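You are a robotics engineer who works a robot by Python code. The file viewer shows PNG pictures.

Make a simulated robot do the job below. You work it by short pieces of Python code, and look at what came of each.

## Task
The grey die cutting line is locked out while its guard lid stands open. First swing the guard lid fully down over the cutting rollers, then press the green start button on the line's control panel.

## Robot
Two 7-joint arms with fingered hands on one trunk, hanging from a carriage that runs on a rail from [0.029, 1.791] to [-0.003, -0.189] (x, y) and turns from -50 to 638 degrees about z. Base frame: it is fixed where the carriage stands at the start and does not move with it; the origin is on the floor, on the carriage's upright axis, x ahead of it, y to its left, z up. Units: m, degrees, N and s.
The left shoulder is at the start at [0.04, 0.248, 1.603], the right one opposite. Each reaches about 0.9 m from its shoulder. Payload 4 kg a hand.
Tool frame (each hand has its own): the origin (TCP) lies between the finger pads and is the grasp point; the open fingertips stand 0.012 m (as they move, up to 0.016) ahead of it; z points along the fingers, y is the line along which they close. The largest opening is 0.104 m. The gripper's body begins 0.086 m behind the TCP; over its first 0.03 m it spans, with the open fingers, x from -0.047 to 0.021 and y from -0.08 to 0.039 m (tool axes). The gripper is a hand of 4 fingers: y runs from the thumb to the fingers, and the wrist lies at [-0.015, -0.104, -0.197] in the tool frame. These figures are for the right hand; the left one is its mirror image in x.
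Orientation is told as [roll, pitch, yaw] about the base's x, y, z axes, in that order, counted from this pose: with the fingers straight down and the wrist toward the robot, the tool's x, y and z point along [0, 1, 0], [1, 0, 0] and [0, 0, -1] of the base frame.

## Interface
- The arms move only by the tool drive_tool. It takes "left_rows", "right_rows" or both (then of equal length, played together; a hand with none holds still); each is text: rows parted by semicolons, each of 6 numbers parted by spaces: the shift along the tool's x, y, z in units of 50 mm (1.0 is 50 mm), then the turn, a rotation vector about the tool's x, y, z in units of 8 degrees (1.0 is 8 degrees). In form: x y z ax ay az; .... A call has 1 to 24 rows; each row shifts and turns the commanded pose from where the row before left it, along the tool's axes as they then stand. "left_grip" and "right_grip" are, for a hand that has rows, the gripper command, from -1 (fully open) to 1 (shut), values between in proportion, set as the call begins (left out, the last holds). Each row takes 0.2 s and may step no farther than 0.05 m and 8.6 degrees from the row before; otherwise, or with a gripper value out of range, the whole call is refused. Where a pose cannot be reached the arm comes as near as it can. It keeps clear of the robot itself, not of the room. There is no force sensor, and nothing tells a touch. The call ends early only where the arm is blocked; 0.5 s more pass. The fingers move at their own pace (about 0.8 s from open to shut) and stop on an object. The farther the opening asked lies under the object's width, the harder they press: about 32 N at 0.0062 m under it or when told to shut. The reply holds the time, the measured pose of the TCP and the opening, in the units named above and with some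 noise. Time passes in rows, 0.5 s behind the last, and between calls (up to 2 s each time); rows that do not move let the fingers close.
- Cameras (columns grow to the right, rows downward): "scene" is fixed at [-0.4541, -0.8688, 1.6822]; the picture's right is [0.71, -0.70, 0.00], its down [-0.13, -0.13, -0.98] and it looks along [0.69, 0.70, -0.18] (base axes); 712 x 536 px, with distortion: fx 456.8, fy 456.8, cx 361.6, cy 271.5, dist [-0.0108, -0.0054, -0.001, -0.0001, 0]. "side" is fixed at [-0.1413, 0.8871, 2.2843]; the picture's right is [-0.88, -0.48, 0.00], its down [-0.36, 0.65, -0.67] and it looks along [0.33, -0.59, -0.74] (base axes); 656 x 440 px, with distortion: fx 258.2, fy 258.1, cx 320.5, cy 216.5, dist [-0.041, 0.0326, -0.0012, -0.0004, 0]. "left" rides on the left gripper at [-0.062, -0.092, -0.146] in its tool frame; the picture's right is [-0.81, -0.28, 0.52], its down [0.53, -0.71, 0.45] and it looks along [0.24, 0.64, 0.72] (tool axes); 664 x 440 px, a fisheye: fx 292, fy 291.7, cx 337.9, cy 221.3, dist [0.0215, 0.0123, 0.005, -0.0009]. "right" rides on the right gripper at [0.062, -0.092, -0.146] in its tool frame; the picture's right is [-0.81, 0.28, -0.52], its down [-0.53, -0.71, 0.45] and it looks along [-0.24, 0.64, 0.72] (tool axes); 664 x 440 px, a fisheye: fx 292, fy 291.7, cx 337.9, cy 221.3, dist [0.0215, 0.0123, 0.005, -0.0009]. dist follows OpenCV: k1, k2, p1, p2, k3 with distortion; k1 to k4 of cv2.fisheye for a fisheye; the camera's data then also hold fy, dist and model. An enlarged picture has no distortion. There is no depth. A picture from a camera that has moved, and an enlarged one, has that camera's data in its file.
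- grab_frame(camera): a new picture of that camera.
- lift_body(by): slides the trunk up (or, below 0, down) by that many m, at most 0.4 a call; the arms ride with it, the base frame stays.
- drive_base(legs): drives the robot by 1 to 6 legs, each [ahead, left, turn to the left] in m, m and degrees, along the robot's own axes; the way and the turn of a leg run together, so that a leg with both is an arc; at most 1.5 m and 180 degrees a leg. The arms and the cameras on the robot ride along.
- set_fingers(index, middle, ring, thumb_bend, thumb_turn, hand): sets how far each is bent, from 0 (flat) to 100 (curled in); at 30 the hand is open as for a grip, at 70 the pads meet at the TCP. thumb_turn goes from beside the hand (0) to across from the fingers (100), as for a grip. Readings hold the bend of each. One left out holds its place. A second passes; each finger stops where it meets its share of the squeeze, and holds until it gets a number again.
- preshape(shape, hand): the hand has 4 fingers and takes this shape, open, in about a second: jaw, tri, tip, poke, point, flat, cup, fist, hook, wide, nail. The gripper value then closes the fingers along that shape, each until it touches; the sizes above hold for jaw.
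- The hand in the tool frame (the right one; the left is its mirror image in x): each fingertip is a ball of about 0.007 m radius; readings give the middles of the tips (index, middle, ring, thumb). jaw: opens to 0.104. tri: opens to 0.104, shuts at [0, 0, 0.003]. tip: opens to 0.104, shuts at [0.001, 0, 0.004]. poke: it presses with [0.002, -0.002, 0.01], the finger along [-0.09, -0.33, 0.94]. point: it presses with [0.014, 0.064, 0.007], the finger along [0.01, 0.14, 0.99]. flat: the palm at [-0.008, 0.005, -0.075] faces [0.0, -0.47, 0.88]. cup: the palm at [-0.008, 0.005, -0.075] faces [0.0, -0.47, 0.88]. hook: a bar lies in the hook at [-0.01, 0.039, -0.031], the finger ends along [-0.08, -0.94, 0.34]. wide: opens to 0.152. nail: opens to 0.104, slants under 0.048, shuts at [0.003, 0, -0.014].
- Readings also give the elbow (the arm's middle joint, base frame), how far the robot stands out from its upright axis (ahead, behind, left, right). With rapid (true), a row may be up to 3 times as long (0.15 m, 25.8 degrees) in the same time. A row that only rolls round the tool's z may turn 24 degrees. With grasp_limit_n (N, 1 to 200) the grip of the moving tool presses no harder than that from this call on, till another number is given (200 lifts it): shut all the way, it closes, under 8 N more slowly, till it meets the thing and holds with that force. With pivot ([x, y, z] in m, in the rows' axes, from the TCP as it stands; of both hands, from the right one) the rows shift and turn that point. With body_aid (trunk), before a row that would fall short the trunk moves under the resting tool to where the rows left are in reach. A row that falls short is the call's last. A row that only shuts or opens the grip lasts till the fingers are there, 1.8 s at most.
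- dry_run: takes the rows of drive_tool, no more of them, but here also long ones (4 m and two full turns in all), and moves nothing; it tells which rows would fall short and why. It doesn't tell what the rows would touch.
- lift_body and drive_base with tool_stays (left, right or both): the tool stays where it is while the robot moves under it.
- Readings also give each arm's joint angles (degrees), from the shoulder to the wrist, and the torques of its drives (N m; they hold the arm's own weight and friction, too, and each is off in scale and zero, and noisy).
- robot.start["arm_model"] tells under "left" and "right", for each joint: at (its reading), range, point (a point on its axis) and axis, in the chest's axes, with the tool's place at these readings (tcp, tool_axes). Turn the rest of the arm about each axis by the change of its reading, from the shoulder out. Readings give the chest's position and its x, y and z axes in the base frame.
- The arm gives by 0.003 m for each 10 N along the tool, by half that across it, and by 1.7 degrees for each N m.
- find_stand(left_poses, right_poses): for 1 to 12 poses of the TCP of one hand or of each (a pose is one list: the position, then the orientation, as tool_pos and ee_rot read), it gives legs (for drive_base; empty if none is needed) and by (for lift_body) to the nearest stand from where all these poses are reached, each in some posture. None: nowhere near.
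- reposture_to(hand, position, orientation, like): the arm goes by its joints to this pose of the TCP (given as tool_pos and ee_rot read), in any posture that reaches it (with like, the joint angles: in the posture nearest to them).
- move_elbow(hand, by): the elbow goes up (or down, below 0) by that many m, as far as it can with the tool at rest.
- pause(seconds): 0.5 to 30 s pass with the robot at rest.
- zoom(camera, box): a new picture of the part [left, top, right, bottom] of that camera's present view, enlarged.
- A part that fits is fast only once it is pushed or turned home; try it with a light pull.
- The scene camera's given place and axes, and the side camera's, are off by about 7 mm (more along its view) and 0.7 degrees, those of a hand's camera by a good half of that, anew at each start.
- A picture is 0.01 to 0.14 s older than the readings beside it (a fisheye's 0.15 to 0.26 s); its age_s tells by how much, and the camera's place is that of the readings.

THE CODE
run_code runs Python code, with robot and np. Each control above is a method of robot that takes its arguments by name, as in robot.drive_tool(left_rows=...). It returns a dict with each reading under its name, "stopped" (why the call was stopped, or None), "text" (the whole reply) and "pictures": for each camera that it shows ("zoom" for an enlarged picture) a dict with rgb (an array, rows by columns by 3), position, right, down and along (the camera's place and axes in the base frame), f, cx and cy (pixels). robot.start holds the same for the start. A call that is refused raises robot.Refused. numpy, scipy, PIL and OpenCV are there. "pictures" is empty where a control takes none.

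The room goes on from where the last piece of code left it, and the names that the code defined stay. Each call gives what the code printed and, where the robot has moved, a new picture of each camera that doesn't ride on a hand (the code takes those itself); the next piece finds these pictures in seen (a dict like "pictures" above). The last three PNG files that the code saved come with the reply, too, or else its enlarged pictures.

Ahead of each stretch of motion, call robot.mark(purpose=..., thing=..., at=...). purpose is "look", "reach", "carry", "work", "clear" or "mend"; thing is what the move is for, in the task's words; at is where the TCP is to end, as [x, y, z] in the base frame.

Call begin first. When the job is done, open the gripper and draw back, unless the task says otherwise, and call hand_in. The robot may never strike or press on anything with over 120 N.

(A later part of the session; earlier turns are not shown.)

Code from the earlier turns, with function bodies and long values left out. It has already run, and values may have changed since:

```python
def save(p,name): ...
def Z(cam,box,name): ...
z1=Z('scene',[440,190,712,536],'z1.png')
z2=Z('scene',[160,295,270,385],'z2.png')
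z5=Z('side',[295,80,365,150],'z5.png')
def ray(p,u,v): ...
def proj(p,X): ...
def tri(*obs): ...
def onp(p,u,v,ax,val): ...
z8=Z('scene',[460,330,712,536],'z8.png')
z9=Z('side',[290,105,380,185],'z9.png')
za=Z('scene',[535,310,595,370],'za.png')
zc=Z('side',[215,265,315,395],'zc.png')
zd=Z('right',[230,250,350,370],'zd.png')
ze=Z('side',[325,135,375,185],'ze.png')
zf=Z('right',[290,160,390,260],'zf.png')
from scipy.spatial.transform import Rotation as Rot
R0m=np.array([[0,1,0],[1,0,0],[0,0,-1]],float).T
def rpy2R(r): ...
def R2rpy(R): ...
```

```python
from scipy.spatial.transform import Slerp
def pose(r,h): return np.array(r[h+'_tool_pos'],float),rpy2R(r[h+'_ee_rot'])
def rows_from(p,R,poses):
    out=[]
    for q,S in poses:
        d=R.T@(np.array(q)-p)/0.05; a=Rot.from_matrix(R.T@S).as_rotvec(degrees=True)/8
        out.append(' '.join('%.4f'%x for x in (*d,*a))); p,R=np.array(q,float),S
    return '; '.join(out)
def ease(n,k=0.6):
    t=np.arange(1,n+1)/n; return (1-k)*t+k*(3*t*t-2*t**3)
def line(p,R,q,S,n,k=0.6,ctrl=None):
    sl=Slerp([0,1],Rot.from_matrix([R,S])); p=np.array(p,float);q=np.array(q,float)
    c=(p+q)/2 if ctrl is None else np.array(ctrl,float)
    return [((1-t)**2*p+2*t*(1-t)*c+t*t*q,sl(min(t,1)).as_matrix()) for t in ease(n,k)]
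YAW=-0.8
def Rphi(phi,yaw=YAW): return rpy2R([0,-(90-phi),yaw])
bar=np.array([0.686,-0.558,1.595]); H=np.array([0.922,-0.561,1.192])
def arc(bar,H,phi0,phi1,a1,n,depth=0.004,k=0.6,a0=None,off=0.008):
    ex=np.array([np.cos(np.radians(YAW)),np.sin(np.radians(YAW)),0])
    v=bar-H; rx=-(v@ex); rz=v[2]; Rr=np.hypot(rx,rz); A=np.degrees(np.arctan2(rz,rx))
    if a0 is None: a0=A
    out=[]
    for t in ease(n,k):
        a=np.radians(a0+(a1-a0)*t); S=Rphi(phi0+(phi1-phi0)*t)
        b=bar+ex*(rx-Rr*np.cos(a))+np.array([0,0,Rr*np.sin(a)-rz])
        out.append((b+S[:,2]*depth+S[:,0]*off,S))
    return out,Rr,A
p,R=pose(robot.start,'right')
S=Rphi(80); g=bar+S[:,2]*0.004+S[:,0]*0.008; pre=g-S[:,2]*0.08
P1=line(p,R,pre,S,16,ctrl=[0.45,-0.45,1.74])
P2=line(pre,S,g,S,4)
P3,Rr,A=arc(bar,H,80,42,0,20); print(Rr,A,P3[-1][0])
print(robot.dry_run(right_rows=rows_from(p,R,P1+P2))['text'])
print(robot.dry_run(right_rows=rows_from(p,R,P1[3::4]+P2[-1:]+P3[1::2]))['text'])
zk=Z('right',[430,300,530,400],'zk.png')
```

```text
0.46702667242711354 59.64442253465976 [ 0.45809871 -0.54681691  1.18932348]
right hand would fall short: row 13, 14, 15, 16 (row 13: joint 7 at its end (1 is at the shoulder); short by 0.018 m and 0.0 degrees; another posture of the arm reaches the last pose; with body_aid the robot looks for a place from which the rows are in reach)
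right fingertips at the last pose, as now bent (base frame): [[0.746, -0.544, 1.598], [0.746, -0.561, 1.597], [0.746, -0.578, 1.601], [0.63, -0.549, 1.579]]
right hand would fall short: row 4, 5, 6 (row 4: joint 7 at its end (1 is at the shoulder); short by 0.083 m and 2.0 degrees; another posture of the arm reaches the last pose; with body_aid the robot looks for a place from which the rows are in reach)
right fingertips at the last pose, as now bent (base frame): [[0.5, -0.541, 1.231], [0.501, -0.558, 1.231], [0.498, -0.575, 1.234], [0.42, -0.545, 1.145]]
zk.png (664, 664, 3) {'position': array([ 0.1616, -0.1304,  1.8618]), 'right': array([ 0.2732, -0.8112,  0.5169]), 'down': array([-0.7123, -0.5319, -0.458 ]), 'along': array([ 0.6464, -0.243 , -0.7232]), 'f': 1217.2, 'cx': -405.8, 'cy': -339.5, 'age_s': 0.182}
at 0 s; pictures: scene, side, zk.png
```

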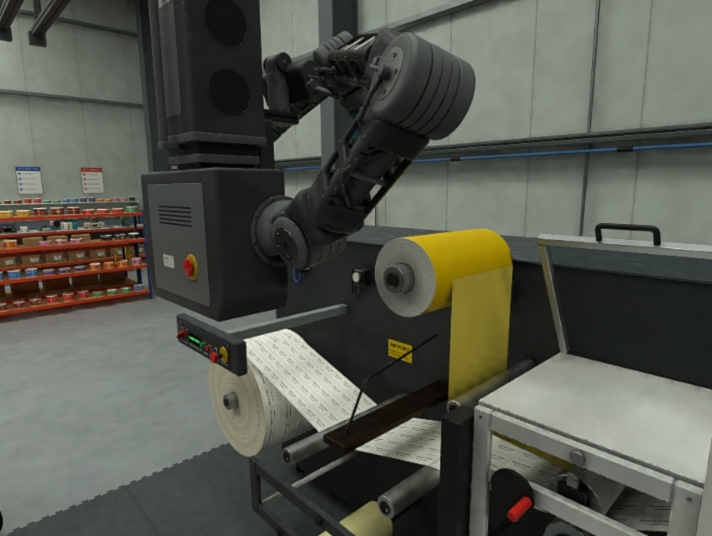

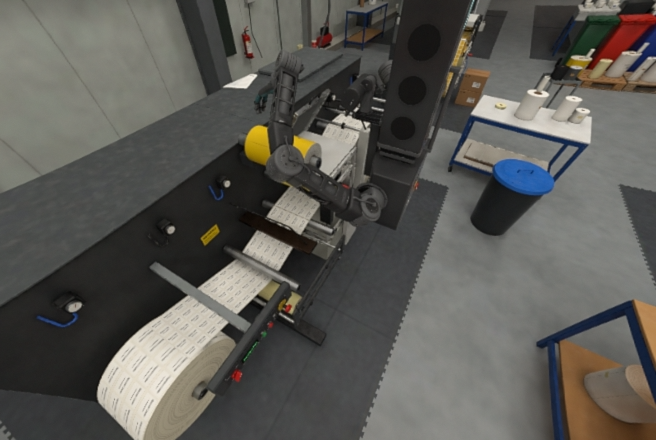

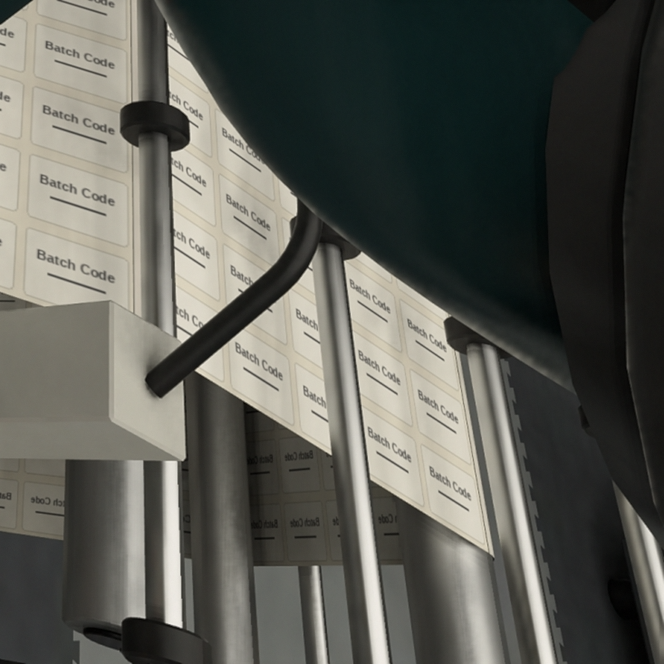

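```python
from scipy.optimize import least_squares
AM=robot.start['arm_model']
def fk(h,q,chest=np.array([0,0,1.6024]),CR=np.eye(3)):
    m=AM[h]; Rc=np.eye(3); t=np.zeros(3); pts=[]
    for i in range(7):
        a=np.array(m['axis'][i]);a=a/np.linalg.norm(a); pt=np.array(m['point'][i])
        pts.append(Rc@pt+t)
        Ri=Rot.from_rotvec(a*np.radians(q[i]-m['at'][i])).as_matrix()
        t=t+Rc@(pt-Ri@pt); Rc=Rc@Ri
    T=np.array(m['tool_axes']).T
    return chest+CR@(Rc@np.array(m['tcp'])+t), CR@Rc@T, [chest+CR@x for x in pts]
def ik(h,p,R,q0,w=0.0005,**kw):
    rg=np.array(AM[h]['range']); q0=np.clip(np.array(q0,float),rg[:,0]+.1,rg[:,1]-.1)
    def f(q):
        P,S,_=fk(h,q,**kw)
        return np.r_[(P-p)*10,Rot.from_matrix(S@R.T).as_rotvec()*3,w*np.radians(q-q0)*10]
    s=least_squares(f,q0,bounds=(rg[:,0],rg[:,1]))
    return s.x,np.linalg.norm(s.fun[:6])
np.set_printoptions(precision=3,suppress=True,linewidth=160)
print(fk('right',AM['right']['at'])[:2])
q=np.array(AM['right']['at'])
for pp,SS in P1[1::2]+P2[-1:]+P3[1::2]:
    q,e=ik('right',pp,SS,q); print(pp,q.round(0),round(e,4),fk('right',q)[2][3])
rng=np.random.default_rng(0); rg=np.array(AM['right']['range'])
for tgt in (P1[-1],P3[-1]):
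    print('--')
    for i in range(14):
        q,e=ik('right',*tgt,rng.uniform(rg[:,0],rg[:,1]))
        if e<0.005: print(q.round(0),fk('right',q)[2][3])
```

```text
(array([ 0.254, -0.192,  1.715]), array([[ 0.001,  1.   ,  0.001],
       [ 1.   , -0.001,  0.001],
       [ 0.001,  0.001, -1.   ]]))
[ 0.283 -0.23   1.717] [  14.  117.   50.  131.  -57.   90. -123.] 0.0 [ 0.019 -0.527  1.77 ]
[ 0.331 -0.286  1.72 ] [  12.  111.   44.  126.  -66.   91. -131.] 0.0 [ 0.035 -0.545  1.738]
[ 0.39  -0.349  1.721] [   8.  107.   40.  117.  -75.   89. -142.] 0.0 [ 0.048 -0.553  1.717]
[ 0.457 -0.411  1.716] [   1.  108.   37.  106.  -79.   82. -153.] 0.0 [ 0.062 -0.552  1.719]
[ 0.524 -0.464  1.706] [  -9.  112.   37.   92.  -77.   72. -163.] 0.0 [ 0.087 -0.542  1.736]
[ 0.588 -0.505  1.693] [ -27.  116.   47.   78.  -76.   66. -172.] 0.0001 [ 0.131 -0.531  1.737]
[ 0.639 -0.534  1.68 ] [ -54.  116.   80.   69.  -90.   69. -172.] 0.1853 [ 0.18  -0.527  1.696]
[ 0.673 -0.55   1.67 ] [ -56.  119.   78.   64.  -90.   64. -172.] 0.3238 [ 0.196 -0.518  1.698]
[ 0.687 -0.55   1.591] [ -63.  117.   76.   67.  -90.   56. -172.] 0.2474 [ 0.197 -0.525  1.673]
[ 0.664 -0.55   1.576] [ -62.  111.   74.   73.  -90.   53. -172.] 0.1436 [ 0.171 -0.54   1.663]
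[ 0.63  -0.549  1.552] [ -54.  103.   64.   83.  -90.   48. -172.] 0.0253 [ 0.129 -0.558  1.65 ]
[ 0.592 -0.549  1.517] [ -55.   92.   64.   95.  -97.   43. -169.] 0.0 [ 0.079 -0.572  1.613]
[ 0.553 -0.548  1.473] [ -57.   81.   62.  105. -106.   36. -167.] 0.0 [ 0.026 -0.573  1.576]
[ 0.519 -0.548  1.421] [ -58.   71.   56.  112. -114.   25. -165.] 0.0 [-0.021 -0.563  1.545]
[ 0.492 -0.547  1.365] [ -56.   63.   46.  113. -122.   14. -166.] 0.0 [-0.055 -0.547  1.512]
[ 0.473 -0.547  1.309] [ -52.   57.   36.  110. -127.    3. -170.] 0.0 [-0.073 -0.53   1.483]
[ 0.463 -0.547  1.258] [ -48.   55.   25.  105. -129.   -9. -172.] 0.0 [-0.073 -0.52   1.463]
[ 0.459 -0.547  1.217] [ -42.   53.   16.   97. -132.  -18. -172.] 0.0 [-0.064 -0.514  1.445]
[ 0.458 -0.547  1.189] [ -38.   52.    9.   92. -135.  -24. -171.] 0.0 [-0.054 -0.508  1.43 ]
--
[ 142.   48. -147.   52.  -48.   54.  169.] [ 0.202 -0.477  1.768]
[ 142.   17.  147.   52. -139.  -52.  -47.] [ 0.248 -0.359  1.827]
[123.   4. 104.  52. -87. -71. -57.] [ 0.313 -0.299  1.773]
[-43. 128.  47.  52. -60.  57. 172.] [ 0.205 -0.489  1.749]
[  85.   29.    9.   52. -164.   95.  156.] [ 0.323 -0.41   1.61 ]
[-41. 130.  41.  52. 124. -56.  -9.] [ 0.203 -0.485  1.756]
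[  85.   34.   -1.   52. -153.   94.  161.] [ 0.31  -0.431  1.609]
[ 87.  44. -22.  52.  47. -88. -12.] [ 0.283 -0.465  1.62 ]
--
[170.  97. 133.  92.  92.  52.  -9.] [ 0.05  -0.568  1.54 ]
[-38.  55.   7.  92.  51.  26.   5.] [-0.049 -0.516  1.44 ]
[  81.   82. -147.   92.  101.   62.   -7.] [ 0.099 -0.567  1.566]
[ 13.  85. -73.  92.  94.  55.  -9.] [ 0.062 -0.569  1.548]
[ -38.   53.    9.   92. -134.  -25. -172.] [-0.053 -0.51   1.431]
[  6.  -6.  65.  92.  77. -64. -89.] [ 0.089 -0.243  1.28 ]
[158.  98. 147.  92. -91. -50. 171.] [ 0.04  -0.567  1.533]
[  60.   84. -124.   92.  -82.  -59.  172.] [ 0.083 -0.568  1.559]
[158.  98. 147.  92.  89.  50.  -9.] [ 0.04  -0.567  1.533]
[-32.  36.  20.  92.  -9.  19.  49.] [-0.069 -0.448  1.369]
[  34.  -11.   95.   92. -128.   87.   80.] [ 0.217 -0.218  1.331]
at 0 s; pictures: none, as the robot has not moved
```

```python
def track(h,q,poses,verbose=False,**kw):
    rg=np.array(AM[h]['range']); worst=999;emax=0;out=[]
    for pp,SS in poses:
        q,e=ik(h,pp,SS,q,**kw); m=np.minimum(q-rg[:,0],rg[:,1]-q).min(); worst=min(worst,m); emax=max(emax,e); out.append(q)
        if verbose: print(pp,q.round(0),round(e,4),fk(h,q,**kw)[2][3])
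    return np.array(out),worst,emax
for cy,hd,dz in ((-0.185,0,0),(-0.185,-15,0),(-0.185,-30,0),(0,-30,0),(-0.185,0,-0.1),(-0.185,-15,-0.1)):
  for ph0,ph1 in ((80,42),(90,55)):
    CR=Rot.from_euler('z',hd,degrees=True).as_matrix(); ch=np.array([0,cy,1.6024+dz])
    q=np.array(AM['right']['at']); p_,R_,_=fk('right',q,ch,CR)
    S=Rphi(ph0); g=bar+S[:,2]*0.004+S[:,0]*0.008; pre=g-S[:,2]*0.08
    PP=line(p_,R_,pre,S,8)+[(g,S)]+arc(bar,H,ph0,ph1,0,10)[0]
    Q,w_,e_=track('right',q,PP,chest=ch,CR=CR)
    print(cy,hd,dz,ph0,ph1,'margin',round(w_),round(e_,3),Q[7].round(0),Q[13].round(0),Q[-1].round(0))
S=Rphi(80); g=bar+S[:,2]*0.004+S[:,0]*0.008; pre=g-S[:,2]*0.08
print(robot.find_stand(right_poses=[list(map(float,[*a,*R2rpy(b)])) for a,b in [(pre,S),(g,S)]+P3[3::4]])['text'])
```

```text
-0.185 0 0 80 42 margin 0 0.093 [ -35.  135.   43.   77.  -73.   52. -156.] [ -33.   79.   25.  134. -157.   45. -117.] [ -33.   21.    9.  111. -164.   -5. -172.]
-0.185 0 0 90 55 margin 0 0.008 [ -43.  143.   47.   60.  -63.   64. -166.] [ -29.   89.   25.  130. -137.   50. -123.] [ -32.   21.   10.  118. -164.   16. -172.]
-0.185 -15 0 80 42 margin 0 2.015 [ -66.  147.   88.   65.  -92.   62. -158.] [ -66.  116.   53.  122. -163.   38.  -91.] [ -66.   97.   38.  121. -164.   13. -108.]
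-0.185 -15 0 90 55 margin 0 1.468 [ -66.  147.   88.   64.  -89.   67. -161.] [ -66.  119.   58.  117. -135.   40. -112.] [ -66.  147.   28.  115. -164.   49.  -60.]
-0.185 -30 0 80 42 margin 0 2.077 [ -66.  147.   84.   81.  -92.   44. -153.] [ -66.  143.   52.  108. -164.   29.  -79.] [ -66.  147.   40.  113. -164.   35.  -73.]
-0.185 -30 0 90 55 margin 0 1.638 [ -66.  147.   85.   80.  -87.   50. -157.] [ -66.  145.   57.  103. -130.   29. -109.] [ -66.  147.   37.  112. -164.   30.  -73.]
0 -30 0 80 42 margin 0 1.2 [ -66.  147.   79.   63.  -81.   43. -172.] [ -61.  140.   36.   86.  -71.   -6. -172.] [ -66.  147.    7.   95.  -64.  -51. -172.]
0 -30 0 90 55 margin 0 1.57 [ -66.  147.   81.   63.  -81.   50. -172.] [ -66.  139.   49.   82.  -75.   15. -172.] [ -66.  147.   10.   94.  -65.  -39. -172.]
-0.185 0 -0.1 80 42 margin 0 0.0 [ -35.  143.   49.   60.  -65.   63. -165.] [ -22.   81.   33.  134. -136.   55. -129.] [ -35.   20.   15.  128. -164.   10. -171.]
-0.185 0 -0.1 90 55 margin 0 0.099 [ -56.  147.   90.   41.  -91.   86. -171.] [ -66.   91.   79.  128. -119.   59. -132.] [ -33.   27.   16.  133. -164.   30. -164.]
-0.185 -15 -0.1 80 42 margin 0 1.473 [ -60.  147.   90.   63.  -89.   66. -161.] [ -66.  112.   70.  122. -138.   43. -114.] [ -66.   96.   46.  127. -164.   21. -106.]
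-0.185 -15 -0.1 90 55 margin 0 0.939 [ -60.  147.   90.   61.  -86.   70. -163.] [ -66.  117.   75.  116. -118.   50. -128.] [ -66.  110.   43.  125. -164.   32.  -95.]
legs: [[-0.0015, -0.0909, 0.0], [0.0, 0.0, 15.0]]
by: 0.0
at 0 s; pictures: scene, side
```

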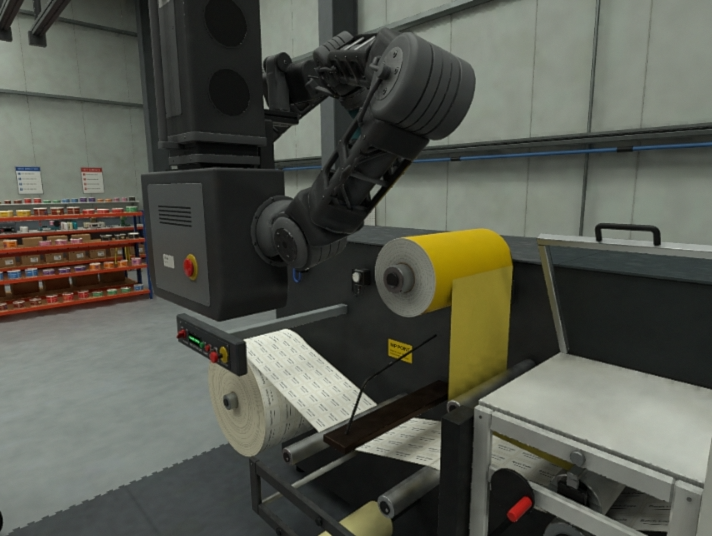

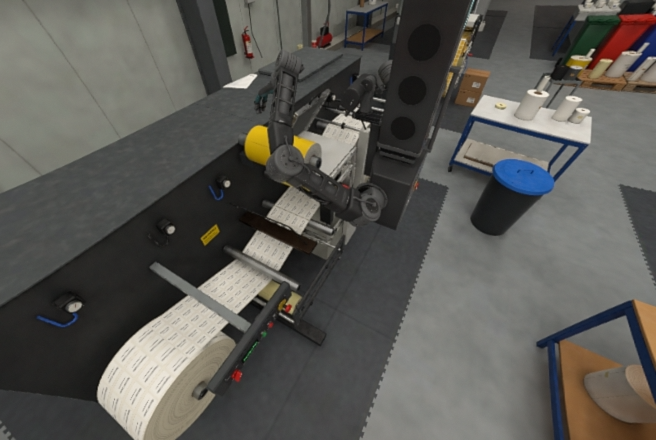

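```python
def rodr(a,t):
    K=np.array([[0,-a[2],a[1]],[a[2],0,-a[0]],[-a[1],a[0],0]]); return np.eye(3)+np.sin(t)*K+(1-np.cos(t))*K@K
MM={h:dict(ax=np.array([np.array(a)/np.linalg.norm(a) for a in AM[h]['axis']]),pt=np.array(AM[h]['point']),at=np.array(AM[h]['at']),tcp=np.array(AM[h]['tcp']),T=Rot.from_matrix(np.array(AM[h]['tool_axes']).T).as_matrix(),rg=np.array(AM[h]['range'])) for h in AM}
def fkJ(h,q,chest,CR):
    m=MM[h];Rc=CR.copy();t=chest.copy();P=[];Ax=[]
    for i in range(7):
        P.append(Rc@m['pt'][i]+t);Ax.append(Rc@m['ax'][i])
        Ri=rodr(m['ax'][i],np.radians(q[i]-m['at'][i])); t=t+Rc@(m['pt'][i]-Ri@m['pt'][i]);Rc=Rc@Ri
    p=Rc@m['tcp']+t;P=np.array(P);Ax=np.array(Ax)
    return p,Rc@m['T'],np.vstack([np.cross(Ax,p-P).T,Ax.T*0.3]),P
def step_to(h,q,p,R,chest,CR,it=12,kn=1.0):
    rg=MM[h]['rg'];q=q.copy()
    for i in range(it):
        P,S,J,_=fkJ(h,q,chest,CR); e=np.r_[p-P,0.3*Rot.from_matrix(R@S.T).as_rotvec()]
        Jp=J.T@np.linalg.inv(J@J.T+1e-5*np.eye(6))
        gq=np.exp(-(q-rg[:,0])/15)-np.exp(-(rg[:,1]-q)/15)
        dq=Jp@e+(np.eye(7)-Jp@J)@(gq*0.1*kn if i<it-3 else 0*gq)
        dq=np.degrees(dq); dq*=min(1,10/np.abs(dq).max()) if np.abs(dq).max()>0 else 1
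        q=np.clip(q+dq,rg[:,0],rg[:,1])
    P,S,J,pts=fkJ(h,q,chest,CR)
    return q,np.linalg.norm(np.r_[p-P,0.3*Rot.from_matrix(R@S.T).as_rotvec()]),pts
def track2(h,q,poses,chest,CR,verbose=False,kn=1.0):
    rg=MM[h]['rg'];Q=[];E=[]
    for pp,SS in poses:
        q,e,pts=step_to(h,q,pp,SS,chest,CR,kn=kn);Q.append(q);E.append(e)
        if verbose: print(pp,q.round(0),round(e,4),pts[3],pts[5])
    Q=np.array(Q);return Q,np.minimum(Q-rg[:,0],rg[:,1]-Q).min(),max(E)
for cy,hd,dz in ((0,0,0),(0,15,0),(-0.09,15,0),(-0.185,0,0),(-0.185,15,0),(-0.185,30,0),(-0.185,0,-0.15),(-0.185,15,-0.15)):
  for ph0,ph1 in ((65,45),(80,42),(80,60),(90,80)):
    CR=Rot.from_euler('z',hd,degrees=True).as_matrix(); ch=np.array([0,cy,1.6024+dz])
    q=np.array(AM['right']['at']); p_,R_,_=fk('right',q,ch,CR)
    S=Rphi(ph0); g=bar+S[:,2]*0.004+S[:,0]*0.008; pre=g-S[:,2]*0.08
    PP=line(p_,R_,pre,S,12)+[(g,S)]+arc(bar,H,ph0,ph1,0,14)[0]
    Q,w_,e_=track2('right',q,PP,ch,CR)
    print(cy,hd,dz,ph0,ph1,'margin',round(w_),round(e_,3),Q[11].round(0),Q[19].round(0),Q[-1].round(0))
```

```text
0 0 0 65 45 margin 0 0.025 [ -33.  112.   45.   76.  -77.   41. -172.] [ -48.   65.   48.  113. -117.   22. -168.] [ -37.   48.   14.   93. -149.  -17. -160.]
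0 0 0 80 42 margin 0 0.073 [ -52.  125.   66.   51.  -74.   63. -172.] [ -44.   67.   47.  112. -114.   31. -171.] [ -36.   47.   13.   92. -149.  -21. -161.]
0 0 0 80 60 margin 0 0.073 [ -52.  125.   66.   51.  -74.   63. -172.] [ -37.   70.   44.  109. -110.   43. -172.] [ -42.   58.   17.   99. -146.   -0. -154.]
0 0 0 90 80 margin 0 0.153 [ -61.  143.   71.   17.  -69.   77. -172.] [ -33.   82.   39.  102. -102.   56. -171.] [ -48.   77.   18.  100. -126.   16. -155.]
0 15 0 65 45 margin 0 0.48 [ -11.   82.   52.   86. -106.   68. -172.] [ -66.   43.   71.  117.  -99.   20. -172.] [ -14.    5.   71.   91.  -86.   55. -172.]
0 15 0 80 42 margin 0 0.501 [  -7.  105.   28.   67.  -83.   68. -172.] [ -66.   45.   73.  117. -102.   30. -172.] [ -11.    4.   74.   89.  -84.   58. -172.]
0 15 0 80 60 margin 0 0.334 [  -7.  105.   28.   67.  -83.   68. -172.] [ -62.   48.   74.  115. -105.   45. -172.] [ -41.   21.   51.  101.  -88.   30. -172.]
0 15 0 90 80 margin 0 0.093 [ -30.  115.   44.   48.  -75.   76. -172.] [ -52.   56.   72.  109. -107.   68. -172.] [ -66.   51.   47.  105. -109.   18. -172.]
-0.09 15 0 65 45 margin 4 0.0 [   3.   81.   37.   99. -113.   71. -163.] [ -54.   37.   61.  132. -129.   33. -165.] [ -53.   23.   30.  109. -156.  -14. -165.]
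-0.09 15 0 80 42 margin 3 0.0 [  -2.  107.   22.   81.  -86.   66. -166.] [ -50.   39.   62.  131. -126.   44. -168.] [ -52.   22.   29.  107. -156.  -18. -165.]
-0.09 15 0 80 60 margin 3 0.0 [  -2.  107.   22.   81.  -86.   66. -166.] [ -45.   43.   63.  129. -123.   58. -168.] [ -57.   29.   34.  115. -152.    6. -161.]
-0.09 15 0 90 80 margin 0 0.003 [ -20.  116.   34.   66.  -76.   73. -172.] [ -36.   52.   59.  123. -119.   77. -167.] [ -59.   41.   38.  118. -139.   31. -161.]
-0.185 0 0 65 45 margin 0 0.015 [ -28.  123.   40.   97.  -99.   41. -136.] [ -24.   65.   17.  135. -163.   44. -126.] [ -33.   19.    9.  114. -164.    0. -172.]
-0.185 0 0 80 42 margin 0 0.018 [ -39.  132.   51.   77.  -79.   56. -154.] [ -25.   75.   19.  134. -155.   47. -122.] [ -33.   18.    9.  112. -164.   -4. -172.]
-0.185 0 0 80 60 margin 0 0.003 [ -39.  132.   51.   77.  -79.   56. -154.] [ -23.   85.   19.  131. -141.   50. -123.] [ -31.   23.   10.  120. -164.   24. -169.]
-0.185 0 0 90 80 margin 0 0.089 [ -48.  140.   59.   60.  -72.   68. -164.] [ -28.  102.   24.  123. -116.   51. -128.] [ -66.  105.   25.  122. -164.   39.  -73.]
-0.185 15 0 65 45 margin 0 0.0 [  12.   92.   18.  108. -113.   66. -144.] [ -42.   33.   47.  143. -150.   46. -154.] [ -48.   10.   24.  118. -163.   -6. -172.]
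-0.185 15 0 80 42 margin 0 0.0 [  -8.  113.   27.   91.  -88.   64. -151.] [ -40.   37.   48.  142. -145.   55. -154.] [ -47.    9.   24.  116. -164.  -11. -172.]
-0.185 15 0 80 60 margin 1 0.0 [  -8.  113.   27.   91.  -88.   64. -151.] [ -36.   44.   49.  140. -138.   67. -154.] [ -48.   15.   26.  125. -163.   17. -167.]
-0.185 15 0 90 80 margin 6 0.0 [ -21.  120.   35.   77.  -78.   71. -158.] [ -28.   55.   46.  133. -127.   83. -152.] [ -48.   32.   27.  128. -158.   43. -154.]
-0.185 30 0 65 45 margin 0 0.028 [ -21.   68.   74.  115. -123.   89. -159.] [ -57.   11.   68.  144. -136.   38. -165.] [ -59.   -1.   35.  118. -160.  -15. -169.]
-0.185 30 0 80 42 margin 0 0.024 [  -8.   81.   59.   99. -117.   98. -160.] [ -54.   15.   71.  144. -132.   49. -166.] [ -59.   -2.   34.  116. -160.  -19. -170.]
-0.185 30 0 80 60 margin 0 0.019 [  -8.   81.   59.   99. -117.   98. -160.] [ -50.   21.   73.  144. -128.   64. -165.] [ -62.    3.   38.  126. -158.    7. -166.]
-0.185 30 0 90 80 margin 0 0.001 [   9.   90.   35.   87. -108.  100. -160.] [ -46.   34.   75.  138. -122.   84. -161.] [ -63.   13.   43.  131. -149.   36. -163.]
-0.185 0 -0.15 65 45 margin 0 0.006 [ -30.  132.   56.   76.  -83.   56. -154.] [ -17.   79.   34.  135. -136.   56. -130.] [ -35.   23.   19.  136. -163.   23. -166.]
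-0.185 0 -0.15 80 42 margin 0 0.005 [ -43.  146.   68.   46.  -75.   75. -169.] [ -22.   85.   41.  132. -127.   58. -131.] [ -35.   22.   19.  135. -164.   18. -168.]
-0.185 0 -0.15 80 60 margin 1 0.0 [ -43.  146.   68.   46.  -75.   75. -169.] [ -22.   93.   42.  127. -115.   61. -133.] [ -33.   40.   20.  139. -161.   43. -151.]
-0.185 0 -0.15 90 80 margin 0 0.208 [ -51.  147.   77.   15.  -77.   89. -172.] [ -28.  104.   48.  116.  -97.   68. -140.] [ -31.   72.   20.  135. -142.   56. -134.]
-0.185 15 -0.15 65 45 margin 0 0.087 [  -1.  116.   35.   88.  -90.   65. -152.] [ -19.   47.   58.  144. -132.   76. -156.] [ -54.   11.   37.  141. -159.   13. -166.]
-0.185 15 -0.15 80 42 margin 0 0.087 [ -19.  127.   46.   65.  -78.   77. -163.] [ -16.   52.   57.  141. -128.   82. -154.] [ -54.   10.   36.  140. -159.    9. -167.]
-0.185 15 -0.15 80 60 margin 0 0.062 [ -19.  127.   46.   65.  -78.   77. -163.] [ -12.   59.   54.  136. -122.   91. -152.] [ -54.   21.   43.  144. -153.   36. -160.]
-0.185 15 -0.15 90 80 margin 0 0.004 [ -31.  137.   54.   43.  -74.   88. -172.] [  -9.   71.   49.  126. -111.   99. -148.] [ -48.   37.   48.  143. -139.   64. -156.]
at 0 s; pictures: none, as the robot has not moved
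```

```python
ch=np.array([0,0,1.6024]);CR=np.eye(3)
for ph0,ph1 in ((70,45),(80,42),(80,60)):
  S=Rphi(ph0); g=bar+S[:,2]*0.004+S[:,0]*0.008; pre=g-S[:,2]*0.08
  for q0 in ([-41,130,41,52,124,-56,-9],[87,44,-22,52,47,-88,-12],[40,90,-20,60,80,-60,-10]):
    q,e=ik('right',pre,S,q0)
    PP=[(pre,S),(g,S)]+arc(bar,H,ph0,ph1,0,14)[0]
    Q,w_,e_=track2('right',q,PP,ch,CR,verbose=(ph0==80 and ph1==42),kn=0.5)
    print(ph0,ph1,'margin',round(w_),round(e_,3),Q[0].round(0),Q[8].round(0),Q[-1].round(0),'maxstep',np.abs(np.diff(Q,axis=0)).max().round())
```

```text
70 45 margin 26 0.0 [-32. 119.  38.  69. 114. -44.  -2.] [-22.  52.  38. 112.  63. -41.  -3.] [-21.  18.  35.  93. 108. -31. -85.] maxstep 19.0
70 45 margin 31 0.0 [ 73.  50. -14.  69.  52. -82.  -7.] [-12.  43.  37. 112.  60. -50. -10.] [-19.  15.  37.  93. 103. -34. -84.] maxstep 17.0
70 45 margin 0 0.11 [ 79.  58. -31.  69.  63. -75.  -3.] [ 66. 106. -82. 112.  31.  -8.  62.] [ 148.  146. -147.   95.  -29.   17.   68.] maxstep 30.0
[ 0.673 -0.55   1.67 ] [-41. 130.  42.  52. 123. -56.  -9.] 0.0 [ 0.204 -0.485  1.755] [ 0.536 -0.563  1.846]
[ 0.687 -0.55   1.591] [-46. 126.  40.  58. 122. -47.  -7.] 0.0 [ 0.205 -0.499  1.73 ] [ 0.55  -0.563  1.767]
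[ 0.671 -0.55   1.582] [-41. 122.  37.  66. 117. -44.  -4.] 0.0 [ 0.181 -0.514  1.727] [ 0.53  -0.563  1.754]
[ 0.65  -0.549  1.567] [-35. 116.  33.  75. 111. -41.   1.] 0.0 [ 0.152 -0.532  1.717] [ 0.503 -0.562  1.735]
[ 0.625 -0.549  1.548] [-27. 109.  28.  84. 101. -38.   6.] 0.0 [ 0.118 -0.551  1.694] [ 0.47  -0.562  1.708]
[ 0.597 -0.549  1.523] [-17.  97.  22.  93.  88. -39.  11.] 0.0 [ 0.083 -0.569  1.645] [ 0.435 -0.562  1.676]
[ 0.57  -0.548  1.493] [-10.  78.  24. 101.  72. -48.   9.] 0.0 [ 0.058 -0.568  1.543] [ 0.398 -0.561  1.636]
[ 0.543 -0.548  1.458] [-15.  64.  33. 108.  65. -49.   4.] 0.0 [ 0.031 -0.547  1.473] [ 0.364 -0.561  1.592]
[ 0.519 -0.548  1.421] [-21.  54.  37. 112.  63. -45.  -2.] 0.0 [ 0.    -0.521  1.428] [ 0.332 -0.56   1.543]
[ 0.499 -0.547  1.381] [-25.  45.  38. 113.  64. -39. -10.] 0.0 [-0.029 -0.493  1.398] [ 0.304 -0.56   1.491]
[ 0.483 -0.547  1.34 ] [-29.  39.  38. 113.  68. -32. -20.] 0.0 [-0.054 -0.469  1.381] [ 0.282 -0.559  1.439]
[ 0.471 -0.547  1.301] [-31.  36.  35. 110.  79. -24. -34.] 0.0 [-0.07  -0.453  1.374] [ 0.266 -0.559  1.388]
[ 0.464 -0.547  1.265] [-30.  31.  33. 105.  94. -22. -56.] 0.0 [-0.073 -0.429  1.356] [ 0.254 -0.559  1.341]
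[ 0.46  -0.547  1.233] [-25.  23.  34. 100. 103. -26. -73.] 0.0 [-0.062 -0.391  1.327] [ 0.247 -0.559  1.3  ]
[ 0.458 -0.547  1.207] [-21.  18.  36.  96. 108. -31. -84.] 0.0 [-0.048 -0.364  1.31 ] [ 0.243 -0.559  1.267]
[ 0.458 -0.547  1.189] [-19.  15.  37.  92. 111. -34. -91.] 0.0 [-0.036 -0.348  1.302] [ 0.241 -0.559  1.244]
80 42 margin 17 0.0 [-41. 130.  42.  52. 123. -56.  -9.] [-21.  54.  37. 112.  63. -45.  -2.] [-19.  15.  37.  92. 111. -34. -91.] maxstep 21.0
[ 0.673 -0.55   1.67 ] [ 88.  44. -23.  52.  47. -88. -12.] 0.0 [ 0.282 -0.466  1.62 ] [ 0.536 -0.563  1.846]
[ 0.687 -0.55   1.591] [ 75.  47. -21.  58.  50. -82. -10.] 0.0 [ 0.27  -0.477  1.57 ] [ 0.55  -0.563  1.767]
[ 0.671 -0.55   1.582] [ 68.  50. -19.  66.  53. -81.  -7.] 0.0 [ 0.25  -0.492  1.551] [ 0.53  -0.563  1.754]
[ 0.65  -0.549  1.567] [ 59.  55. -15.  75.  57. -78.  -4.] 0.0 [ 0.22 -0.51  1.53] [ 0.503 -0.562  1.735]
[ 0.625 -0.549  1.548] [ 46.  61.  -9.  84.  61. -73.  -0.] 0.0 [ 0.178 -0.53   1.513] [ 0.47  -0.562  1.708]
[ 0.597 -0.549  1.523] [ 28.  67.   2.  93.  65. -65.   3.] 0.0 [ 0.127 -0.547  1.504] [ 0.435 -0.562  1.676]
[ 0.57  -0.548  1.493] [  6.  65.  19. 101.  64. -59.   4.] 0.0 [ 0.083 -0.547  1.479] [ 0.398 -0.561  1.636]
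[ 0.543 -0.548  1.458] [ -6.  56.  31. 108.  61. -57.  -0.] 0.0 [ 0.05  -0.527  1.434] [ 0.364 -0.561  1.592]
[ 0.519 -0.548  1.421] [-13.  47.  36. 112.  60. -52.  -6.] 0.0 [ 0.017 -0.499  1.396] [ 0.332 -0.56   1.543]
[ 0.499 -0.547  1.381] [-19.  40.  38. 113.  62. -45. -14.] 0.0 [-0.014 -0.469  1.369] [ 0.304 -0.56   1.491]
[ 0.483 -0.547  1.34 ] [-23.  33.  39. 113.  67. -38. -25.] 0.0 [-0.04  -0.443  1.353] [ 0.282 -0.559  1.439]
[ 0.471 -0.547  1.301] [-26.  29.  37. 110.  76. -31. -38.] 0.0 [-0.057 -0.423  1.345] [ 0.266 -0.559  1.388]
[ 0.464 -0.547  1.265] [-26.  25.  36. 105.  89. -28. -55.] 0.0 [-0.062 -0.402  1.334] [ 0.254 -0.559  1.341]
[ 0.46  -0.547  1.233] [-23.  20.  36. 100.  98. -30. -72.] 0.0 [-0.053 -0.374  1.317] [ 0.247 -0.559  1.3  ]
[ 0.458 -0.547  1.207] [-20.  15.  38.  96. 104. -34. -83.] 0.0 [-0.04  -0.352  1.304] [ 0.243 -0.559  1.267]
[ 0.458 -0.547  1.189] [-17.  13.  39.  92. 108. -36. -90.] 0.0 [-0.03  -0.339  1.297] [ 0.241 -0.559  1.244]
80 42 margin 27 0.0 [ 88.  44. -23.  52.  47. -88. -12.] [-13.  47.  36. 112.  60. -52.  -6.] [-17.  13.  39.  92. 108. -36. -90.] maxstep 22.0
[ 0.673 -0.55   1.67 ] [ 92.  49. -38.  52.  59. -84.  -9.] 0.0 [ 0.265 -0.482  1.634] [ 0.536 -0.563  1.846]
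[ 0.687 -0.55   1.591] [ 80.  53. -37.  58.  62. -76.  -6.] 0.0 [ 0.252 -0.496  1.59 ] [ 0.55  -0.563  1.767]
[ 0.671 -0.55   1.582] [ 75.  57. -35.  66.  64. -74.  -3.] 0.0 [ 0.23  -0.512  1.576] [ 0.53  -0.563  1.754]
[ 0.65  -0.549  1.567] [ 67.  64. -33.  75.  68. -71.   0.] 0.0 [ 0.196 -0.532  1.564] [ 0.503 -0.562  1.735]
[ 0.625 -0.549  1.548] [ 56.  72. -30.  84.  72. -63.   4.] 0.0 [ 0.15  -0.552  1.561] [ 0.47  -0.562  1.708]
[ 0.597 -0.549  1.523] [ 43.  84. -28.  93.  78. -50.   9.] 0.0 [ 0.094 -0.569  1.585] [ 0.435 -0.562  1.676]
[ 0.57  -0.548  1.493] [ 34.  98. -34. 101.  84. -31.  15.] 0.0 [ 0.046 -0.572  1.64 ] [ 0.398 -0.561  1.636]
[ 0.543 -0.548  1.458] [ 33. 106. -45. 108.  76. -15.  27.] 0.0 [ 0.02  -0.566  1.673] [ 0.364 -0.561  1.592]
[ 0.519 -0.548  1.421] [ 52. 106. -69. 112.  45.  -9.  51.] 0.0 [-0.004 -0.568  1.65 ] [ 0.332 -0.56   1.543]
[ 0.499 -0.547  1.381] [  85.  108. -104.  113.   18.   -7.   68.] 0.0 [-0.031 -0.566  1.601] [ 0.304 -0.56   1.491]
[ 0.483 -0.547  1.34 ] [ 112.  114. -131.  113.    2.   -5.   73.] 0.0 [-0.055 -0.554  1.542] [ 0.282 -0.559  1.439]
[ 0.471 -0.547  1.301] [ 127.  123. -146.  110.   -6.   -1.   70.] 0.0 [-0.073 -0.531  1.484] [ 0.266 -0.559  1.388]
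[ 0.464 -0.547  1.265] [ 136.  131. -147.  106.  -11.    5.   65.] 0.0591 [-0.083 -0.503  1.44 ] [ 0.255 -0.577  1.37 ]
[ 0.46  -0.547  1.233] [ 141.  139. -147.  102.  -15.   11.   62.] 0.0929 [-0.086 -0.476  1.406] [ 0.241 -0.592  1.343]
[ 0.458 -0.547  1.207] [ 146.  145. -147.   97.  -22.   16.   63.] 0.1032 [-0.082 -0.449  1.377] [ 0.23  -0.599  1.31 ]
[ 0.458 -0.547  1.189] [ 150.  147. -147.   93.  -28.   20.   64.] 0.1101 [-0.071 -0.439  1.363] [ 0.233 -0.605  1.296]
80 42 margin 0 0.11 [ 92.  49. -38.  52.  59. -84.  -9.] [ 52. 106. -69. 112.  45.  -9.  51.] [ 150.  147. -147.   93.  -28.   20.   64.] maxstep 35.0
80 60 margin 17 0.0 [-41. 130.  42.  52. 123. -56.  -9.] [-18.  60.  35. 109.  64. -54.   2.] [-28.  34.  27.  99.  79. -24. -42.] maxstep 16.0
80 60 margin 27 0.0 [ 88.  44. -23.  52.  47. -88. -12.] [-11.  54.  33. 109.  61. -60.  -1.] [-25.  29.  30.  99.  76. -29. -45.] maxstep 22.0
80 60 margin 0 0.149 [ 92.  49. -38.  52.  59. -84.  -9.] [ 33. 108. -49. 109.  78. -16.  24.] [ 134.  123. -147.  102.  -16.   -0.   75.] maxstep 27.0
at 0 s; pictures: none, as the robot has not moved
```

```python
qa=np.array(AM['right']['at'])
S=Rphi(75); g=bar+S[:,2]*0.004+S[:,0]*0.008; pre=g-S[:,2]*0.10
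for q0 in ([-32,119,38,69,114,-44,-2],[73,50,-14,69,52,-82,-7],[20,70,30,69,60,-75,-7]):
    qb,e=ik('right',pre,S,q0); print(qb.round(0),e)
    for t in np.linspace(0,1,9):
        P,Rr_,pts=fk('right',qa+(qb-qa)*t); d=(pre-p)/np.linalg.norm(pre-p); v=P-p
        print(round(t,2),P,R2rpy(Rr_).round(0),'elbow',pts[3],'wrist',pts[5],'off',round(np.linalg.norm(v-d*np.clip(v@d,0,np.linalg.norm(pre-p))),2))
```

```text
[-35. 125.  41.  60. 119. -52.  -6.] 8.927311569654982e-06
0.0 [ 0.254 -0.192  1.715] [ 0. -0. -0.] elbow [ 0.008 -0.509  1.795] wrist [ 0.149 -0.207  1.912] off 0.0
0.12 [ 0.254 -0.099  1.772] [38. 17.  2.] elbow [ 0.03  -0.508  1.799] wrist [ 0.201 -0.235  1.942] off 0.11
0.25 [ 0.291 -0.06   1.892] [83. 35. 13.] elbow [ 0.052 -0.507  1.8  ] wrist [ 0.258 -0.27   1.961] off 0.22
0.38 [ 0.382 -0.103  2.013] [141.  43.  41.] elbow [ 0.074 -0.507  1.798] wrist [ 0.314 -0.311  1.967] off 0.34
0.5 [ 0.506 -0.219  2.071] [-165.   30.   65.] elbow [ 0.095 -0.506  1.794] wrist [ 0.369 -0.357  1.961] off 0.39
0.62 [ 0.617 -0.363  2.035] [-125.    5.   69.] elbow [ 0.117 -0.505  1.788] wrist [ 0.417 -0.407  1.944] off 0.36
0.75 [ 0.68  -0.482  1.925] [-86. -18.  55.] elbow [ 0.137 -0.504  1.779] wrist [ 0.458 -0.458  1.919] off 0.24
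0.88 [ 0.689 -0.545  1.792] [-41. -27.  26.] elbow [ 0.157 -0.504  1.768] wrist [ 0.489 -0.511  1.887] off 0.11
1.0 [ 0.661 -0.55   1.688] [ -0. -15.  -1.] elbow [ 0.175 -0.503  1.755] wrist [ 0.509 -0.563  1.851] off 0.0
[ 83.  47. -19.  60.  49. -87. -10.] 8.015284646726176e-06
0.0 [ 0.254 -0.192  1.715] [ 0. -0. -0.] elbow [ 0.008 -0.509  1.795] wrist [ 0.149 -0.207  1.912] off 0.0
0.12 [ 0.259 -0.144  1.839] [48. -1. -0.] elbow [ 0.002 -0.539  1.745] wrist [ 0.151 -0.3    1.958] off 0.13
0.25 [ 0.246 -0.2    2.011] [97.  1.  5.] elbow [ 0.012 -0.56   1.695] wrist [ 0.157 -0.402  1.975] off 0.3
0.38 [ 0.241 -0.371  2.136] [144.  -2.  17.] elbow [ 0.037 -0.571  1.648] wrist [ 0.176 -0.499  1.964] off 0.45
0.5 [ 0.282 -0.589  2.147] [-172.  -15.   28.] elbow [ 0.076 -0.572  1.61 ] wrist [ 0.216 -0.576  1.934] off 0.53
0.62 [ 0.386 -0.75   2.047] [-129.  -32.   31.] elbow [ 0.123 -0.563  1.586] wrist [ 0.277 -0.624  1.897] off 0.49
0.75 [ 0.519 -0.785  1.897] [-78. -43.  17.] elbow [ 0.175 -0.544  1.576] wrist [ 0.354 -0.637  1.866] off 0.35
0.88 [ 0.625 -0.698  1.765] [-30. -35.   1.] elbow [ 0.226 -0.515  1.583] wrist [ 0.435 -0.615  1.849] off 0.17
1.0 [ 0.661 -0.55   1.688] [ -0. -15.  -1.] elbow [ 0.272 -0.478  1.605] wrist [ 0.509 -0.563  1.851] off 0.0
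[ 81.  41.  -8.  60.  39. -91. -13.] 2.9845482841383188e-05
0.0 [ 0.254 -0.192  1.715] [ 0. -0. -0.] elbow [ 0.008 -0.509  1.795] wrist [ 0.149 -0.207  1.912] off 0.0
0.12 [ 0.257 -0.145  1.845] [48. -3.  0.] elbow [ 0.003 -0.54   1.743] wrist [ 0.146 -0.301  1.96 ] off 0.14
0.25 [ 0.234 -0.204  2.02 ] [96. -4.  4.] elbow [ 0.016 -0.562  1.689] wrist [ 0.146 -0.405  1.977] off 0.31
0.38 [ 0.216 -0.383  2.145] [143.  -8.  14.] elbow [ 0.043 -0.572  1.64 ] wrist [ 0.162 -0.504  1.965] off 0.47
0.5 [ 0.247 -0.609  2.151] [-172.  -20.   23.] elbow [ 0.085 -0.571  1.6  ] wrist [ 0.2   -0.585  1.934] off 0.55
0.62 [ 0.35  -0.776  2.045] [-128.  -35.   24.] elbow [ 0.135 -0.559  1.575] wrist [ 0.263 -0.634  1.895] off 0.52
0.75 [ 0.493 -0.81   1.892] [-77. -44.  11.] elbow [ 0.19  -0.535  1.565] wrist [ 0.343 -0.647  1.863] off 0.37
0.88 [ 0.614 -0.714  1.76 ] [-29. -35.  -3.] elbow [ 0.243 -0.501  1.573] wrist [ 0.429 -0.622  1.847] off 0.19
1.0 [ 0.661 -0.55   1.688] [  0. -15.  -1.] elbow [ 0.289 -0.459  1.596] wrist [ 0.509 -0.563  1.851] off 0.0
at 0 s; pictures: none, as the robot has not moved
```

```python
import itertools,time
t0=time.time();res=[]
for cy,hd,dz,(ph0,ph1) in itertools.product((-0.18,-0.14,-0.10),(5,10,15,20),(0,-0.07),((70,55),(80,60),(80,70),(90,65))):
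    CR=Rot.from_euler('z',hd,degrees=True).as_matrix(); ch=np.array([0,cy,1.6024+dz])
    q=np.array(AM['right']['at']); p_,R_,_=fk('right',q,ch,CR)
    S=Rphi(ph0); g=bar+S[:,2]*0.004+S[:,0]*0.008; pre=g-S[:,2]*0.08
    PP=line(p_,R_,pre,S,7)+[(g,S)]+arc(bar,H,ph0,ph1,0,9)[0]
    Q,w_,e_=track2('right',q,PP,ch,CR,kn=2)
    res.append((round(w_,1),round(e_,3),cy,hd,dz,ph0,ph1,Q[6].round(0),Q[12].round(0),Q[-1].round(0)))
res.sort(key=lambda r:-r[0])
for r in res[:22]: print(*r)
print(time.time()-t0)
```

```text
8.6 0.0 -0.1 5 -0.07 70 55 [ -22.  118.   43.   79.  -81.   55. -163.] [ -37.   53.   51.  132. -129.   51. -159.] [ -48.   36.   30.  123. -154.   14. -160.]
8.3 0.0 -0.1 10 0 70 55 [  -2.  106.   21.   92.  -92.   53. -158.] [ -50.   44.   53.  131. -134.   39. -160.] [ -49.   30.   27.  114. -156.    3. -163.]
8.0 0.0 -0.14 15 0 80 70 [  -4.  110.   24.   87.  -87.   65. -158.] [ -45.   43.   56.  135. -130.   61. -160.] [ -53.   28.   32.  123. -155.   25. -160.]
7.5 0.0 -0.1 5 0 70 55 [ -19.  114.   33.   88.  -86.   48. -158.] [ -43.   51.   44.  129. -137.   39. -156.] [ -43.   33.   21.  113. -157.    6. -163.]
7.4 0.0 -0.1 10 -0.07 70 55 [  -9.  112.   33.   83.  -85.   59. -163.] [ -44.   46.   60.  134. -126.   52. -163.] [ -55.   31.   36.  124. -152.   11. -160.]
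7.3 0.0 -0.14 10 0 80 70 [ -19.  116.   35.   83.  -82.   60. -158.] [ -40.   50.   47.  133. -132.   61. -156.] [ -47.   33.   26.  122. -157.   28. -159.]
7.2 0.0 -0.14 15 0 90 65 [ -20.  118.   35.   73.  -77.   72. -165.] [ -44.   43.   56.  135. -130.   63. -160.] [ -53.   25.   31.  122. -157.   19. -162.]
7.1 0.0 -0.1 10 0 80 60 [ -19.  114.   34.   79.  -81.   61. -165.] [ -47.   47.   53.  130. -129.   49. -162.] [ -50.   32.   28.  116. -155.   10. -161.]
7.1 0.0 -0.1 10 0 80 70 [ -19.  114.   34.   79.  -81.   61. -165.] [ -44.   50.   53.  128. -126.   57. -162.] [ -52.   40.   29.  118. -151.   22. -157.]
7.0 0.0 -0.14 5 -0.07 80 70 [ -33.  128.   52.   68.  -76.   66. -165.] [ -26.   63.   42.  131. -125.   68. -152.] [ -44.   43.   27.  129. -153.   37. -153.]
6.8 0.0 -0.14 5 -0.07 80 60 [ -33.  128.   52.   68.  -76.   66. -165.] [ -29.   59.   44.  134. -130.   63. -152.] [ -44.   33.   26.  128. -157.   26. -160.]
6.3 0.0 -0.14 10 -0.07 80 70 [ -23.  122.   44.   73.  -78.   68. -164.] [ -31.   54.   52.  134. -125.   72. -157.] [ -51.   37.   35.  131. -151.   36. -157.]
6.3 0.0 -0.14 15 0 80 60 [  -4.  110.   24.   87.  -87.   65. -158.] [ -48.   39.   56.  137. -134.   54. -160.] [ -52.   22.   30.  121. -158.   12. -164.]
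5.9 0.0 -0.14 10 0 90 65 [ -32.  124.   45.   68.  -75.   70. -166.] [ -39.   51.   47.  133. -131.   62. -156.] [ -47.   29.   25.  121. -158.   22. -162.]
5.8 0.0 -0.14 5 0 80 70 [ -31.  123.   44.   79.  -79.   58. -160.] [ -33.   59.   37.  130. -134.   59. -151.] [ -39.   38.   18.  120. -158.   30. -157.]
5.8 0.0 -0.1 5 0 80 60 [ -31.  121.   44.   74.  -77.   58. -166.] [ -40.   55.   44.  128. -131.   49. -158.] [ -43.   36.   22.  114. -156.   13. -161.]
5.8 0.0 -0.1 5 0 80 70 [ -31.  121.   44.   74.  -77.   58. -166.] [ -37.   58.   43.  126. -127.   55. -158.] [ -44.   45.   22.  116. -153.   24. -155.]
5.7 0.0 -0.14 5 -0.07 70 55 [ -22.  120.   43.   83.  -84.   55. -157.] [ -32.   53.   44.  136. -136.   55. -153.] [ -44.   29.   26.  127. -158.   19. -163.]
5.5 0.0 -0.14 15 0 70 55 [  14.   96.   15.   99. -104.   66. -153.] [ -51.   35.   54.  138. -139.   43. -159.] [ -52.   19.   29.  119. -158.    5. -166.]
5.0 0.0 -0.14 10 0 80 60 [ -19.  116.   35.   83.  -82.   60. -158.] [ -42.   47.   47.  135. -137.   54. -156.] [ -46.   26.   25.  120. -159.   15. -164.]
5.0 0.0 -0.1 15 0 80 70 [  -2.  108.   22.   83.  -86.   65. -164.] [ -49.   43.   61.  130. -124.   58. -166.] [ -58.   34.   35.  119. -149.   20. -159.]
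4.8 0.0 -0.14 20 0 80 70 [  16.  101.   12.   90.  -96.   74. -158.] [ -50.   35.   63.  137. -128.   61. -163.] [ -59.   23.   36.  124. -153.   22. -161.]
17.91324019432068
at 0 s; pictures: none, as the robot has not moved
```

```python
S=Rphi(82); g=bar+S[:,2]*0.006+S[:,0]*0.006
robot.mark(purpose='reach',thing='guard lid handle',at=[float(x) for x in g])
r=robot.drive_base(legs=[[-0.010,-0.112,9.0]]); print(r['text'])
p,R=pose(r,'right')
Sp=Rphi(74); pre=g-Sp[:,2]*0.085
P1=line(p,R,pre,Sp,14,ctrl=[0.5,-0.48,1.73]); P2=line(pre,Sp,g,S,4)
P3,Rr,A=arc(bar,H,82,56,0,20,depth=0.006,off=0.006)
print(robot.dry_run(right_rows=rows_from(p,R,P1+P2))['text'])
print(robot.dry_run(right_rows=rows_from(p,R,P1[1::2]+P2[-1:]+P3[1::2]))['text'])
```

```text
clock: 1.4
left_tool_pos: [0.503, 0.0505, 1.7899]
left_ee_rot: [-0.1, 0.1, 9.4]
left_finger_gap: 0.1038
left_shape: jaw
left_bend: [30.0, 30.0, 30.0, 30.0, 97.0]
left_fingertips: [[-0.0062, 0.0582, 0.0026], [0.0113, 0.059, 0.004], [0.0282, 0.06, -0.0002], [0.0, -0.0596, 0.0023]]
left_joint angles: [127.0, 24.3, -77.8, 78.7, -92.4, 101.9, -125.8]
left_joint torques: [16.62, 1.49, 7.23, -3.67, -0.56, -0.55, -0.06]
left_elbow: [0.2204, 0.2875, 1.7944]
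right_tool_pos: [0.2784, -0.2589, 1.715]
right_ee_rot: [0.1, -0.1, 9.3]
right_finger_gap: 0.1036
right_shape: jaw
right_bend: [30.0, 30.0, 30.0, 30.0, 97.0]
right_fingertips: [[0.0069, 0.0572, 0.0034], [-0.0113, 0.0588, 0.0047], [-0.0278, 0.0589, 0.0004], [0.0002, -0.0591, 0.0024]]
right_joint angles: [14.8, 122.4, 53.7, 132.3, -50.3, 88.0, -117.3]
right_joint torques: [2.33, 9.09, 1.33, -7.49, -0.56, -0.3, -0.07]
right_elbow: [0.0836, -0.6104, 1.7972]
trunk travel left (down, up): [-0.725, 0.038]
robot x, y, heading: [-0.003, -0.1114, 9.3]
stands out: [0.601, 0.094, 0.431, 0.585]
chest position: [-0.001, -0.1095, 1.6028]
chest axes: [[0.9871, 0.1604, 0.0], [-0.1604, 0.9871, 0.0001], [0.0, -0.0001, 1.0]]
every row is in reach
right fingertips at the last pose, as now bent (base frame): [[0.745, -0.549, 1.594], [0.746, -0.566, 1.593], [0.745, -0.583, 1.597], [0.629, -0.553, 1.579]]
every row is in reach
right fingertips at the last pose, as now bent (base frame): [[0.508, -0.545, 1.217], [0.509, -0.562, 1.217], [0.507, -0.579, 1.22], [0.411, -0.549, 1.152]]
at 1 s; pictures: scene, side
```

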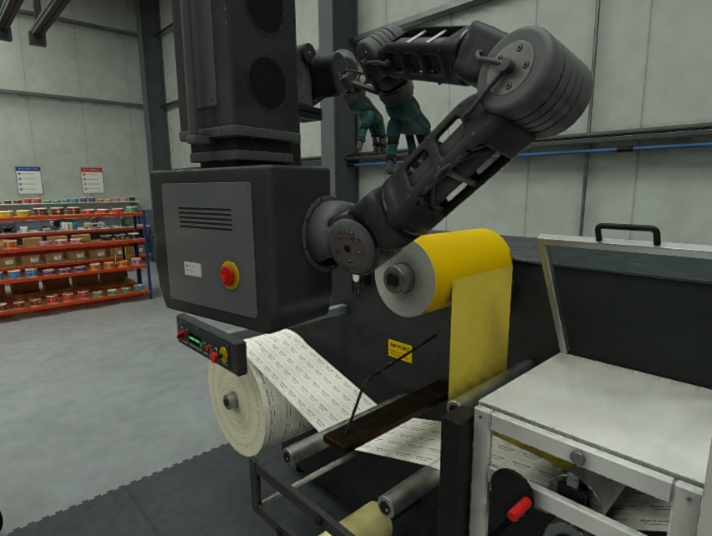

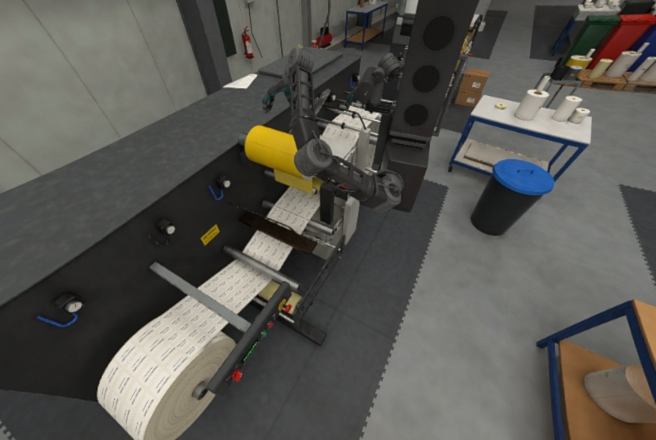

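```python
L1=robot.grab_frame(camera='left')['pictures']['left']; R1=robot.grab_frame(camera='right')['pictures']['right']
save(R1,'right1.png')
r=robot.drive_tool(right_rows=rows_from(p,R,P1),right_grip=-0.2); print(r['text'])
cmdR=P1[-1]
R2=robot.grab_frame(camera='right')['pictures']['right']; save(R2,'right2.png')
for X in ([0.7036,-0.4977,1.561],[0.7031,-0.6188,1.562],bar): print(proj(R2,X))
zl=Z('scene',[560,140,712,270],'zl.png')
```

```text
clock: 4.7
left_tool_pos: [0.5029, 0.05, 1.7899]
left_ee_rot: [-0.1, 0.1, 9.4]
left_finger_gap: 0.1038
left_shape: jaw
left_bend: [30.0, 30.0, 30.0, 30.0, 97.0]
left_fingertips: [[-0.0062, 0.0582, 0.0026], [0.0113, 0.059, 0.004], [0.0282, 0.06, -0.0002], [0.0, -0.0596, 0.0023]]
left_joint angles: [126.9, 24.4, -77.8, 78.8, -92.4, 101.9, -125.7]
left_joint torques: [16.7, 1.82, 7.24, -3.49, -0.58, -0.56, -0.03]
left_elbow: [0.2189, 0.2839, 1.7942]
right_tool_pos: [0.6647, -0.5546, 1.6699]
right_ee_rot: [0.2, -15.7, -0.6]
right_finger_gap: 0.0639
right_shape: jaw
right_bend: [46.0, 46.0, 46.0, 45.0, 99.0]
right_fingertips: [[0.006, 0.038, 0.0039], [-0.0109, 0.0373, 0.0038], [-0.0269, 0.0385, -0.0003], [0.0002, -0.0387, 0.0026]]
right_joint angles: [-13.9, 110.5, 31.0, 86.4, -86.8, 56.0, -159.9]
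right_joint torques: [11.06, 20.01, 5.63, -2.42, -0.29, -0.84, -0.07]
right_elbow: [0.1816, -0.6335, 1.7235]
right joints allow a turn about the tool's z of: [130.0, 0.0]
trunk travel left (down, up): [-0.725, 0.038]
robot x, y, heading: [-0.003, -0.1118, 9.3]
stands out: [0.643, 0.094, 0.431, 0.619]
chest position: [-0.001, -0.11, 1.6033]
chest axes: [[0.987, 0.1606, 0.0], [-0.1606, 0.987, 0.0], [0.0, 0.0, 1.0]]
[225.378 274.939]
[332.212 331.82 ]
[292.849 304.182]
zl.png (539, 712, 3) {'position': array([-0.454, -0.869,  1.682]), 'right': array([ 0.712, -0.702,  0.   ]), 'down': array([-0.126, -0.128, -0.984]), 'along': array([ 0.691,  0.701, -0.179]), 'f': 1876.1, 'cx': -778.9, 'cy': 543.8, 'age_s': 0.079}
at 5 s; pictures: scene, side, right1.png, right2.png, zl.png
```

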